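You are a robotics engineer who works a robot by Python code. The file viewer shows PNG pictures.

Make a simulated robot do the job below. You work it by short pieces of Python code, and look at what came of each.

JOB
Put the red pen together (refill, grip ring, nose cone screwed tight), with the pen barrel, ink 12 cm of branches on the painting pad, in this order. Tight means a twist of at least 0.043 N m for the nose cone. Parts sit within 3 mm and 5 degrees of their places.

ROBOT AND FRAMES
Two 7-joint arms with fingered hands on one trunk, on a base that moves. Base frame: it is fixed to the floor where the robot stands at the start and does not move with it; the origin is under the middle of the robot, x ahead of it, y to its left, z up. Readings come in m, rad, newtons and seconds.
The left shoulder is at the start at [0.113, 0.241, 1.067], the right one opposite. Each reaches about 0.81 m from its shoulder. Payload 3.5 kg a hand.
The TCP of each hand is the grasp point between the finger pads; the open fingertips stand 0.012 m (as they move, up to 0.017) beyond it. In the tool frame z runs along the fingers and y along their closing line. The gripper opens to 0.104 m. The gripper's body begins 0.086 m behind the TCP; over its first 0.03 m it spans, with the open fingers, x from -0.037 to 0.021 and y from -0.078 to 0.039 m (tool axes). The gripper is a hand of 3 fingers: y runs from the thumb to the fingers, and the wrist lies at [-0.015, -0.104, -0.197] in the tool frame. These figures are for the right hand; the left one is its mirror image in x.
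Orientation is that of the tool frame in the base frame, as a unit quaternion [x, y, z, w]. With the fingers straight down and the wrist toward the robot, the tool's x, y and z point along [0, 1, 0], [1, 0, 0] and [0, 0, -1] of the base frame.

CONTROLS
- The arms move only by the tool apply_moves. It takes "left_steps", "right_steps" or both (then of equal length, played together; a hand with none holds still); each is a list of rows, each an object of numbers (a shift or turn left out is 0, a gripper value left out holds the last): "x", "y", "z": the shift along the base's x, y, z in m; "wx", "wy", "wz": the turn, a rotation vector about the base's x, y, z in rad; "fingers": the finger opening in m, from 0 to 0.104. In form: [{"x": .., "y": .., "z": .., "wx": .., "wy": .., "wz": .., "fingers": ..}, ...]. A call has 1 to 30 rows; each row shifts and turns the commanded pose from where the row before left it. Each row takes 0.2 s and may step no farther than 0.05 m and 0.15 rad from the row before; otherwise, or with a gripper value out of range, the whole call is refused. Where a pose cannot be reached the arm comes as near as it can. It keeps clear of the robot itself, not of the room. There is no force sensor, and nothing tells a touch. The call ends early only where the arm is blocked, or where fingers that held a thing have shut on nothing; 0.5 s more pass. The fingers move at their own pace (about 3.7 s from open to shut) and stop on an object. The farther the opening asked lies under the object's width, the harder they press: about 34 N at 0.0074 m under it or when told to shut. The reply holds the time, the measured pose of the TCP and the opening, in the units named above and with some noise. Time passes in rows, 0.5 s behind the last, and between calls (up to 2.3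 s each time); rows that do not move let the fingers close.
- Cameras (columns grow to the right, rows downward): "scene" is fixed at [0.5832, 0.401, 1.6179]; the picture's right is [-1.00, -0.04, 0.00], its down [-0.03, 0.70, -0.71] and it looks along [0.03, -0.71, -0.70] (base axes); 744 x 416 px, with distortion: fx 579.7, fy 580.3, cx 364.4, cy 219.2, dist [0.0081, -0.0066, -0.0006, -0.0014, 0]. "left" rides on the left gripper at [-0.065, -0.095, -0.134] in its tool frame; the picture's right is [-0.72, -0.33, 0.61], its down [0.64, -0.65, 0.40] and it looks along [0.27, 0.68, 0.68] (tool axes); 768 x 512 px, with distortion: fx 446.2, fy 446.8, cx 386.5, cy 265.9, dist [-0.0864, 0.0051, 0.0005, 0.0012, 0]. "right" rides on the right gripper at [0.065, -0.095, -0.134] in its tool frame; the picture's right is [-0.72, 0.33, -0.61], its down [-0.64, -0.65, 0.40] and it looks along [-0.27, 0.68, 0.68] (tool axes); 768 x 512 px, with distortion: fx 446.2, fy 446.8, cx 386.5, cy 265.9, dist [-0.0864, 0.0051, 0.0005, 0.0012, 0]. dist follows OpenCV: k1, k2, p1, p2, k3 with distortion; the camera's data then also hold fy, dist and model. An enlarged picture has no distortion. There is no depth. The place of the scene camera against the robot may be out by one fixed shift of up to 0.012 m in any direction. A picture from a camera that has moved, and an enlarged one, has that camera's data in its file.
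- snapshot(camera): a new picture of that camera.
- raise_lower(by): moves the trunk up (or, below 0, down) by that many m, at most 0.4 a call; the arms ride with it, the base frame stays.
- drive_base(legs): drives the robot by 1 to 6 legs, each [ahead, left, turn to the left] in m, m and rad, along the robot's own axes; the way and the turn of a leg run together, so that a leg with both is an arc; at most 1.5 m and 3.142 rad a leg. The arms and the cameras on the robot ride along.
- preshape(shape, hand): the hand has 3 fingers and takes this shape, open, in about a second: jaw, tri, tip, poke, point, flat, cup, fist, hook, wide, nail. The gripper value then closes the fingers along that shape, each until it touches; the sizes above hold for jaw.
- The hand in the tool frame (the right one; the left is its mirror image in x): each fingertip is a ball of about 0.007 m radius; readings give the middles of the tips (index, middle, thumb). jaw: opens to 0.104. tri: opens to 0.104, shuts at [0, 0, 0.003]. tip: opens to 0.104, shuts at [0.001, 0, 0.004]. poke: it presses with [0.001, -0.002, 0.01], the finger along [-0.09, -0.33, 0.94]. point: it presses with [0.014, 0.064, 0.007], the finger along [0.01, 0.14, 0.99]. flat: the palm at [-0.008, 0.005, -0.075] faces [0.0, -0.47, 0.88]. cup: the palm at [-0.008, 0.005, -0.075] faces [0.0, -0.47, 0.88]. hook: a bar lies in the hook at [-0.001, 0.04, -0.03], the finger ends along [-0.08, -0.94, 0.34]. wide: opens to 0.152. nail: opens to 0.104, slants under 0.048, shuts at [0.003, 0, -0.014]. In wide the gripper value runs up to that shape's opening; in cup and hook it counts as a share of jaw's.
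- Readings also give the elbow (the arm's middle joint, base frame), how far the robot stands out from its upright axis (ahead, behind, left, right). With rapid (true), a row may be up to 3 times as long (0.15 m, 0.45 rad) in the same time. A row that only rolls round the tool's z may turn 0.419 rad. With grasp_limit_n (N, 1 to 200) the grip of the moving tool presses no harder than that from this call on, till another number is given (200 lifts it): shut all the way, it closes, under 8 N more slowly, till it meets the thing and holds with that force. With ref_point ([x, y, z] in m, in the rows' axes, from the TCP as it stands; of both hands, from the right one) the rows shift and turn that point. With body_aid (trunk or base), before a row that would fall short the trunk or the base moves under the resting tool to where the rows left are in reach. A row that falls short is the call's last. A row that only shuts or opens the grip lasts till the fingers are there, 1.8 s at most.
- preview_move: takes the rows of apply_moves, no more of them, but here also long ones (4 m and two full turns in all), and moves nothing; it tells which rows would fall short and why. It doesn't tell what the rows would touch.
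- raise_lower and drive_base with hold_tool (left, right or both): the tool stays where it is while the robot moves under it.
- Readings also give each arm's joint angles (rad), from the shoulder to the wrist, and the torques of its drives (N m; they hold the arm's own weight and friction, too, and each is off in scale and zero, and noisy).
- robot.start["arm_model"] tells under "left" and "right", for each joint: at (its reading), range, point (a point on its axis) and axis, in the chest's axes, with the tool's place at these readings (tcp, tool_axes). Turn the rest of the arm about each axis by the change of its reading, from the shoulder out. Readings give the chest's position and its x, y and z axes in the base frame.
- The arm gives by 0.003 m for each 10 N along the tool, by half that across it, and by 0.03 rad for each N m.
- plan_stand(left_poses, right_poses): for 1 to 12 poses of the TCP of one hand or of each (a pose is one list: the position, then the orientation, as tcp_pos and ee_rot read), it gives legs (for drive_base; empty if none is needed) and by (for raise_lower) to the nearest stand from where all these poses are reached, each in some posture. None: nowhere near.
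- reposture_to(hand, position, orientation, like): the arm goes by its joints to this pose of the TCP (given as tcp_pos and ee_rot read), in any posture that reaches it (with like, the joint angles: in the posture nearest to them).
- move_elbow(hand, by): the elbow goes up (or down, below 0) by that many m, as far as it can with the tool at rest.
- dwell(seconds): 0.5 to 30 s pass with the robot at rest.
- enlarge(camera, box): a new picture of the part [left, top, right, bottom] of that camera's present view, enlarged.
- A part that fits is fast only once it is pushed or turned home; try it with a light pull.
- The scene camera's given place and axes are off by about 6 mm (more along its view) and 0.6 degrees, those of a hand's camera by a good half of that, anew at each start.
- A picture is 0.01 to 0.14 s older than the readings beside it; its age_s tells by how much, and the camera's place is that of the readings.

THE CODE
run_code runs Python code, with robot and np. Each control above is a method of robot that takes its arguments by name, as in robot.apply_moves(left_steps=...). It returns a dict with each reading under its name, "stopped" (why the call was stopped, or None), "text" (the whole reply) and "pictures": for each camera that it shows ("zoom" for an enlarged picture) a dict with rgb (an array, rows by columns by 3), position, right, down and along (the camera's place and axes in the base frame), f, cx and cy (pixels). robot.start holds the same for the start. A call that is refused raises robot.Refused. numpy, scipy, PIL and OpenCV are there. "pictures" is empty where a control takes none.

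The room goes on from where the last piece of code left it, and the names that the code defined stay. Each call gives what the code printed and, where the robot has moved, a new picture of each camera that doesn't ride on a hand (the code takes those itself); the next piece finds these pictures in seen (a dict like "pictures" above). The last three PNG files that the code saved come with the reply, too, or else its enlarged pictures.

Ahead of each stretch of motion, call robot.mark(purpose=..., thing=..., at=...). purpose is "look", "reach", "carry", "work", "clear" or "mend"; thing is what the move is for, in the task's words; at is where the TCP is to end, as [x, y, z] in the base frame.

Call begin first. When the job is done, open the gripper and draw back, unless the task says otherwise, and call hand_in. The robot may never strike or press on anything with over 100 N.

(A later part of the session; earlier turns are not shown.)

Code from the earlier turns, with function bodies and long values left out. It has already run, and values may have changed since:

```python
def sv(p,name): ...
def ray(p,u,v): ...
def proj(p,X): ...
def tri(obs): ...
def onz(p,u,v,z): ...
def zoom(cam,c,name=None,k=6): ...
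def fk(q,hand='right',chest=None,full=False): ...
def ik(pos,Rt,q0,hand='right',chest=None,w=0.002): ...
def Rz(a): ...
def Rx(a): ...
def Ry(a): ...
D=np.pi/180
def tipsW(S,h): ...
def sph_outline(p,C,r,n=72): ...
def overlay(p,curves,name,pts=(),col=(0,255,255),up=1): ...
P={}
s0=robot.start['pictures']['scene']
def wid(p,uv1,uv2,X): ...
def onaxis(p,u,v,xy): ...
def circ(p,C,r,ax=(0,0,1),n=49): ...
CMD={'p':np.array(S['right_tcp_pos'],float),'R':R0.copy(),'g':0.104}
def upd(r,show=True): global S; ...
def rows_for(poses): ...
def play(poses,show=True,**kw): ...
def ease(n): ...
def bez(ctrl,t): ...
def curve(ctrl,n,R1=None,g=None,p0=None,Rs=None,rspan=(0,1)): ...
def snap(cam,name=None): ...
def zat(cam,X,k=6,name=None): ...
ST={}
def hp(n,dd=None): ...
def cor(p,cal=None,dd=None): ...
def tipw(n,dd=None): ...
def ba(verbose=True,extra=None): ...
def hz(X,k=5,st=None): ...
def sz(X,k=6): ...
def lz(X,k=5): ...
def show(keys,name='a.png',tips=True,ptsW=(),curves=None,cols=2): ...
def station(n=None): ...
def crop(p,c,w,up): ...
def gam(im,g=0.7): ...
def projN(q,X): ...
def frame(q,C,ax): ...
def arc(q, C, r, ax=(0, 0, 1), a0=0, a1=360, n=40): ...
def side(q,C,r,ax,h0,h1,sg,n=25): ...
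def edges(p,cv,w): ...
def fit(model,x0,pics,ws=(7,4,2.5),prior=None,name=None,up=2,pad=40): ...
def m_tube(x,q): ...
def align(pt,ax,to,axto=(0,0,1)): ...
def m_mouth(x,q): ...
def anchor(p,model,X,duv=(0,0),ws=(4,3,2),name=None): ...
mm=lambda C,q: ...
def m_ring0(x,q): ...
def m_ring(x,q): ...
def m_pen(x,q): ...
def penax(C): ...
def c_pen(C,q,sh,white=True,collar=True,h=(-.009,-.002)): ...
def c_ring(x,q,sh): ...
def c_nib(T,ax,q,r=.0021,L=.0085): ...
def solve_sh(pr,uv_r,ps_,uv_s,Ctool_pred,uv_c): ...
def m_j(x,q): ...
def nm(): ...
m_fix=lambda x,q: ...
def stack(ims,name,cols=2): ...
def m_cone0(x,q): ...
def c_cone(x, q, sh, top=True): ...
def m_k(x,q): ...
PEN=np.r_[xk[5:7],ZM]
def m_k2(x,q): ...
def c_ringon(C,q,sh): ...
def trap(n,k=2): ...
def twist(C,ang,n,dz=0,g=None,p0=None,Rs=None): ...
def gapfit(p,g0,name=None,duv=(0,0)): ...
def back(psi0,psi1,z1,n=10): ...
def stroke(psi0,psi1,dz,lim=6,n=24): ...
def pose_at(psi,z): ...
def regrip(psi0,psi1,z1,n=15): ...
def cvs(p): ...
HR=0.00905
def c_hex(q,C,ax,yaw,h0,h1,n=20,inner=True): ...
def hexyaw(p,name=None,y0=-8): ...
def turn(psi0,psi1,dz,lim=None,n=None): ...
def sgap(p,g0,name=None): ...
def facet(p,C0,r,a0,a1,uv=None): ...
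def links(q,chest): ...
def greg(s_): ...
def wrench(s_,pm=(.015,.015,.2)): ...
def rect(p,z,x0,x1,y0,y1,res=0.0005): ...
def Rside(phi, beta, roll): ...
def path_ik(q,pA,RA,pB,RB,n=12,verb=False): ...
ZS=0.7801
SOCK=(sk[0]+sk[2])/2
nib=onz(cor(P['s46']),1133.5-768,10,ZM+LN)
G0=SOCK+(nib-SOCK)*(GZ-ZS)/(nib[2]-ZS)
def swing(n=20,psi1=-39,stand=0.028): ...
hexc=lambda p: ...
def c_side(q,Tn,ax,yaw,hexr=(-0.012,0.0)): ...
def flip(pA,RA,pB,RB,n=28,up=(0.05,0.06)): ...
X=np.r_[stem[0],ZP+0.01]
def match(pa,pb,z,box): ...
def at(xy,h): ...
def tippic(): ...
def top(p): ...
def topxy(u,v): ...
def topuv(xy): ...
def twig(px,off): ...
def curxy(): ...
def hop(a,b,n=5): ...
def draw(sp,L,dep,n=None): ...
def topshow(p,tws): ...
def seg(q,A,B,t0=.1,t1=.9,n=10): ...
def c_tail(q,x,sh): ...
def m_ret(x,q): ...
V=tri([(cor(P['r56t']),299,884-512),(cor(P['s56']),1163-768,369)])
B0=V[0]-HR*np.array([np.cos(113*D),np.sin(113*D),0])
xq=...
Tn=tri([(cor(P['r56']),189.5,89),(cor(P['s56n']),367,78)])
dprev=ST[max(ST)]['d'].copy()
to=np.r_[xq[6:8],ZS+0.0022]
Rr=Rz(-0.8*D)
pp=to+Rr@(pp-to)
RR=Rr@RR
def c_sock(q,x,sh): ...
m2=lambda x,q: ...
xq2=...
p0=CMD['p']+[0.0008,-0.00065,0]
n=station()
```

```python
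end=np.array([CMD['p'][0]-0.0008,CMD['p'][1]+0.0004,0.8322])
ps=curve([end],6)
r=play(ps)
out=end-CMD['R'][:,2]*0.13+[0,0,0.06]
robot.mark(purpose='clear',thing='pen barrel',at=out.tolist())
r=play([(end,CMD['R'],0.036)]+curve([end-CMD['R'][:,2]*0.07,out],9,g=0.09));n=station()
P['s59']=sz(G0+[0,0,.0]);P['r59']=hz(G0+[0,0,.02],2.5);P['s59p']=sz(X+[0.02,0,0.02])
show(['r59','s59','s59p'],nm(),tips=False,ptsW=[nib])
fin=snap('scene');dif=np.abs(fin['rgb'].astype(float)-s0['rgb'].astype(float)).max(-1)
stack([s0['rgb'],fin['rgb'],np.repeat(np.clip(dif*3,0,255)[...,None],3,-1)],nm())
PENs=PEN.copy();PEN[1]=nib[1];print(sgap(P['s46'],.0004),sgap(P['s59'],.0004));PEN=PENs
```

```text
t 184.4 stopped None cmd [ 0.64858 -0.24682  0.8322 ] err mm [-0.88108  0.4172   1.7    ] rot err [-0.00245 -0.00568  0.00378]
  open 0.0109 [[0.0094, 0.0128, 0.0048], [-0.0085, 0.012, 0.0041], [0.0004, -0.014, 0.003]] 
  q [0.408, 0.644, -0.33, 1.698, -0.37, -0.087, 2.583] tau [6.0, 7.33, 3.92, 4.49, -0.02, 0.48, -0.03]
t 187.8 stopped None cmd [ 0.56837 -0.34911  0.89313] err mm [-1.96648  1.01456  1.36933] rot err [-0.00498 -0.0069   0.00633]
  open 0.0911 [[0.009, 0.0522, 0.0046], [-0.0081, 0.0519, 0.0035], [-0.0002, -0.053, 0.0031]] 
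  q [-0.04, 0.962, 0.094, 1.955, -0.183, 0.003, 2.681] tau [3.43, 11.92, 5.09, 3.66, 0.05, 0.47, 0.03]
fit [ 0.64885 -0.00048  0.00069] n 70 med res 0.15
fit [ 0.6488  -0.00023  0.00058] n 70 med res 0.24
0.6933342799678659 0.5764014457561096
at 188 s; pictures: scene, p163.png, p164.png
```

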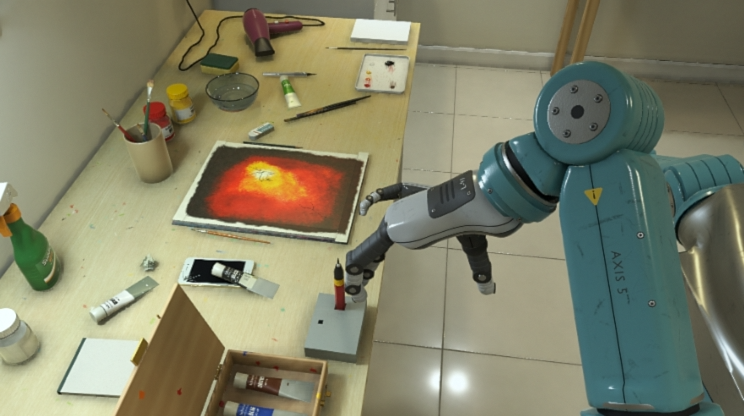

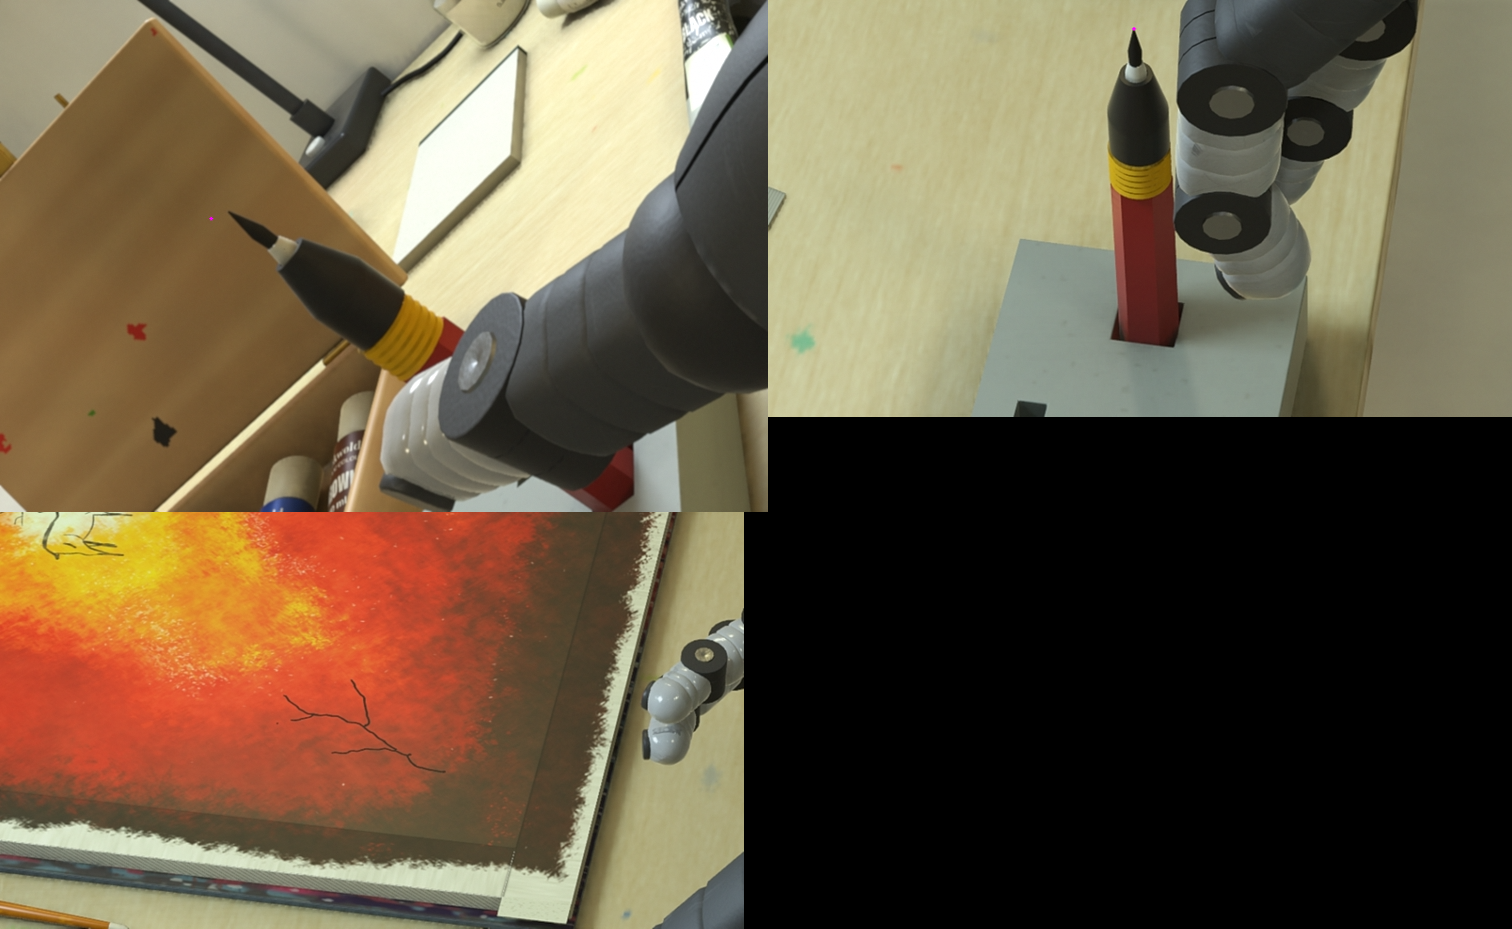

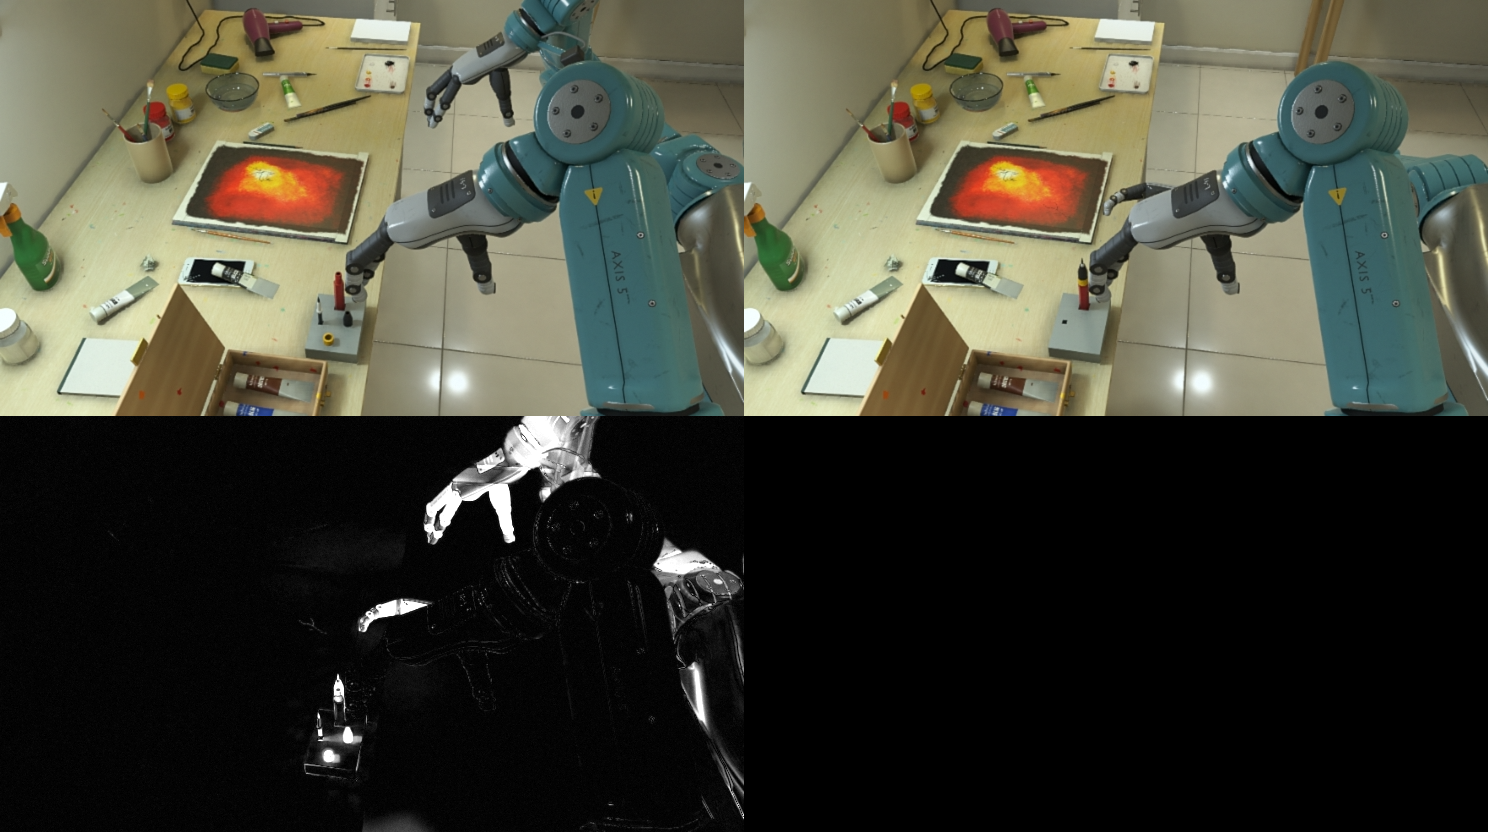

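Request:
hand_in()

```text
Handed in.
```

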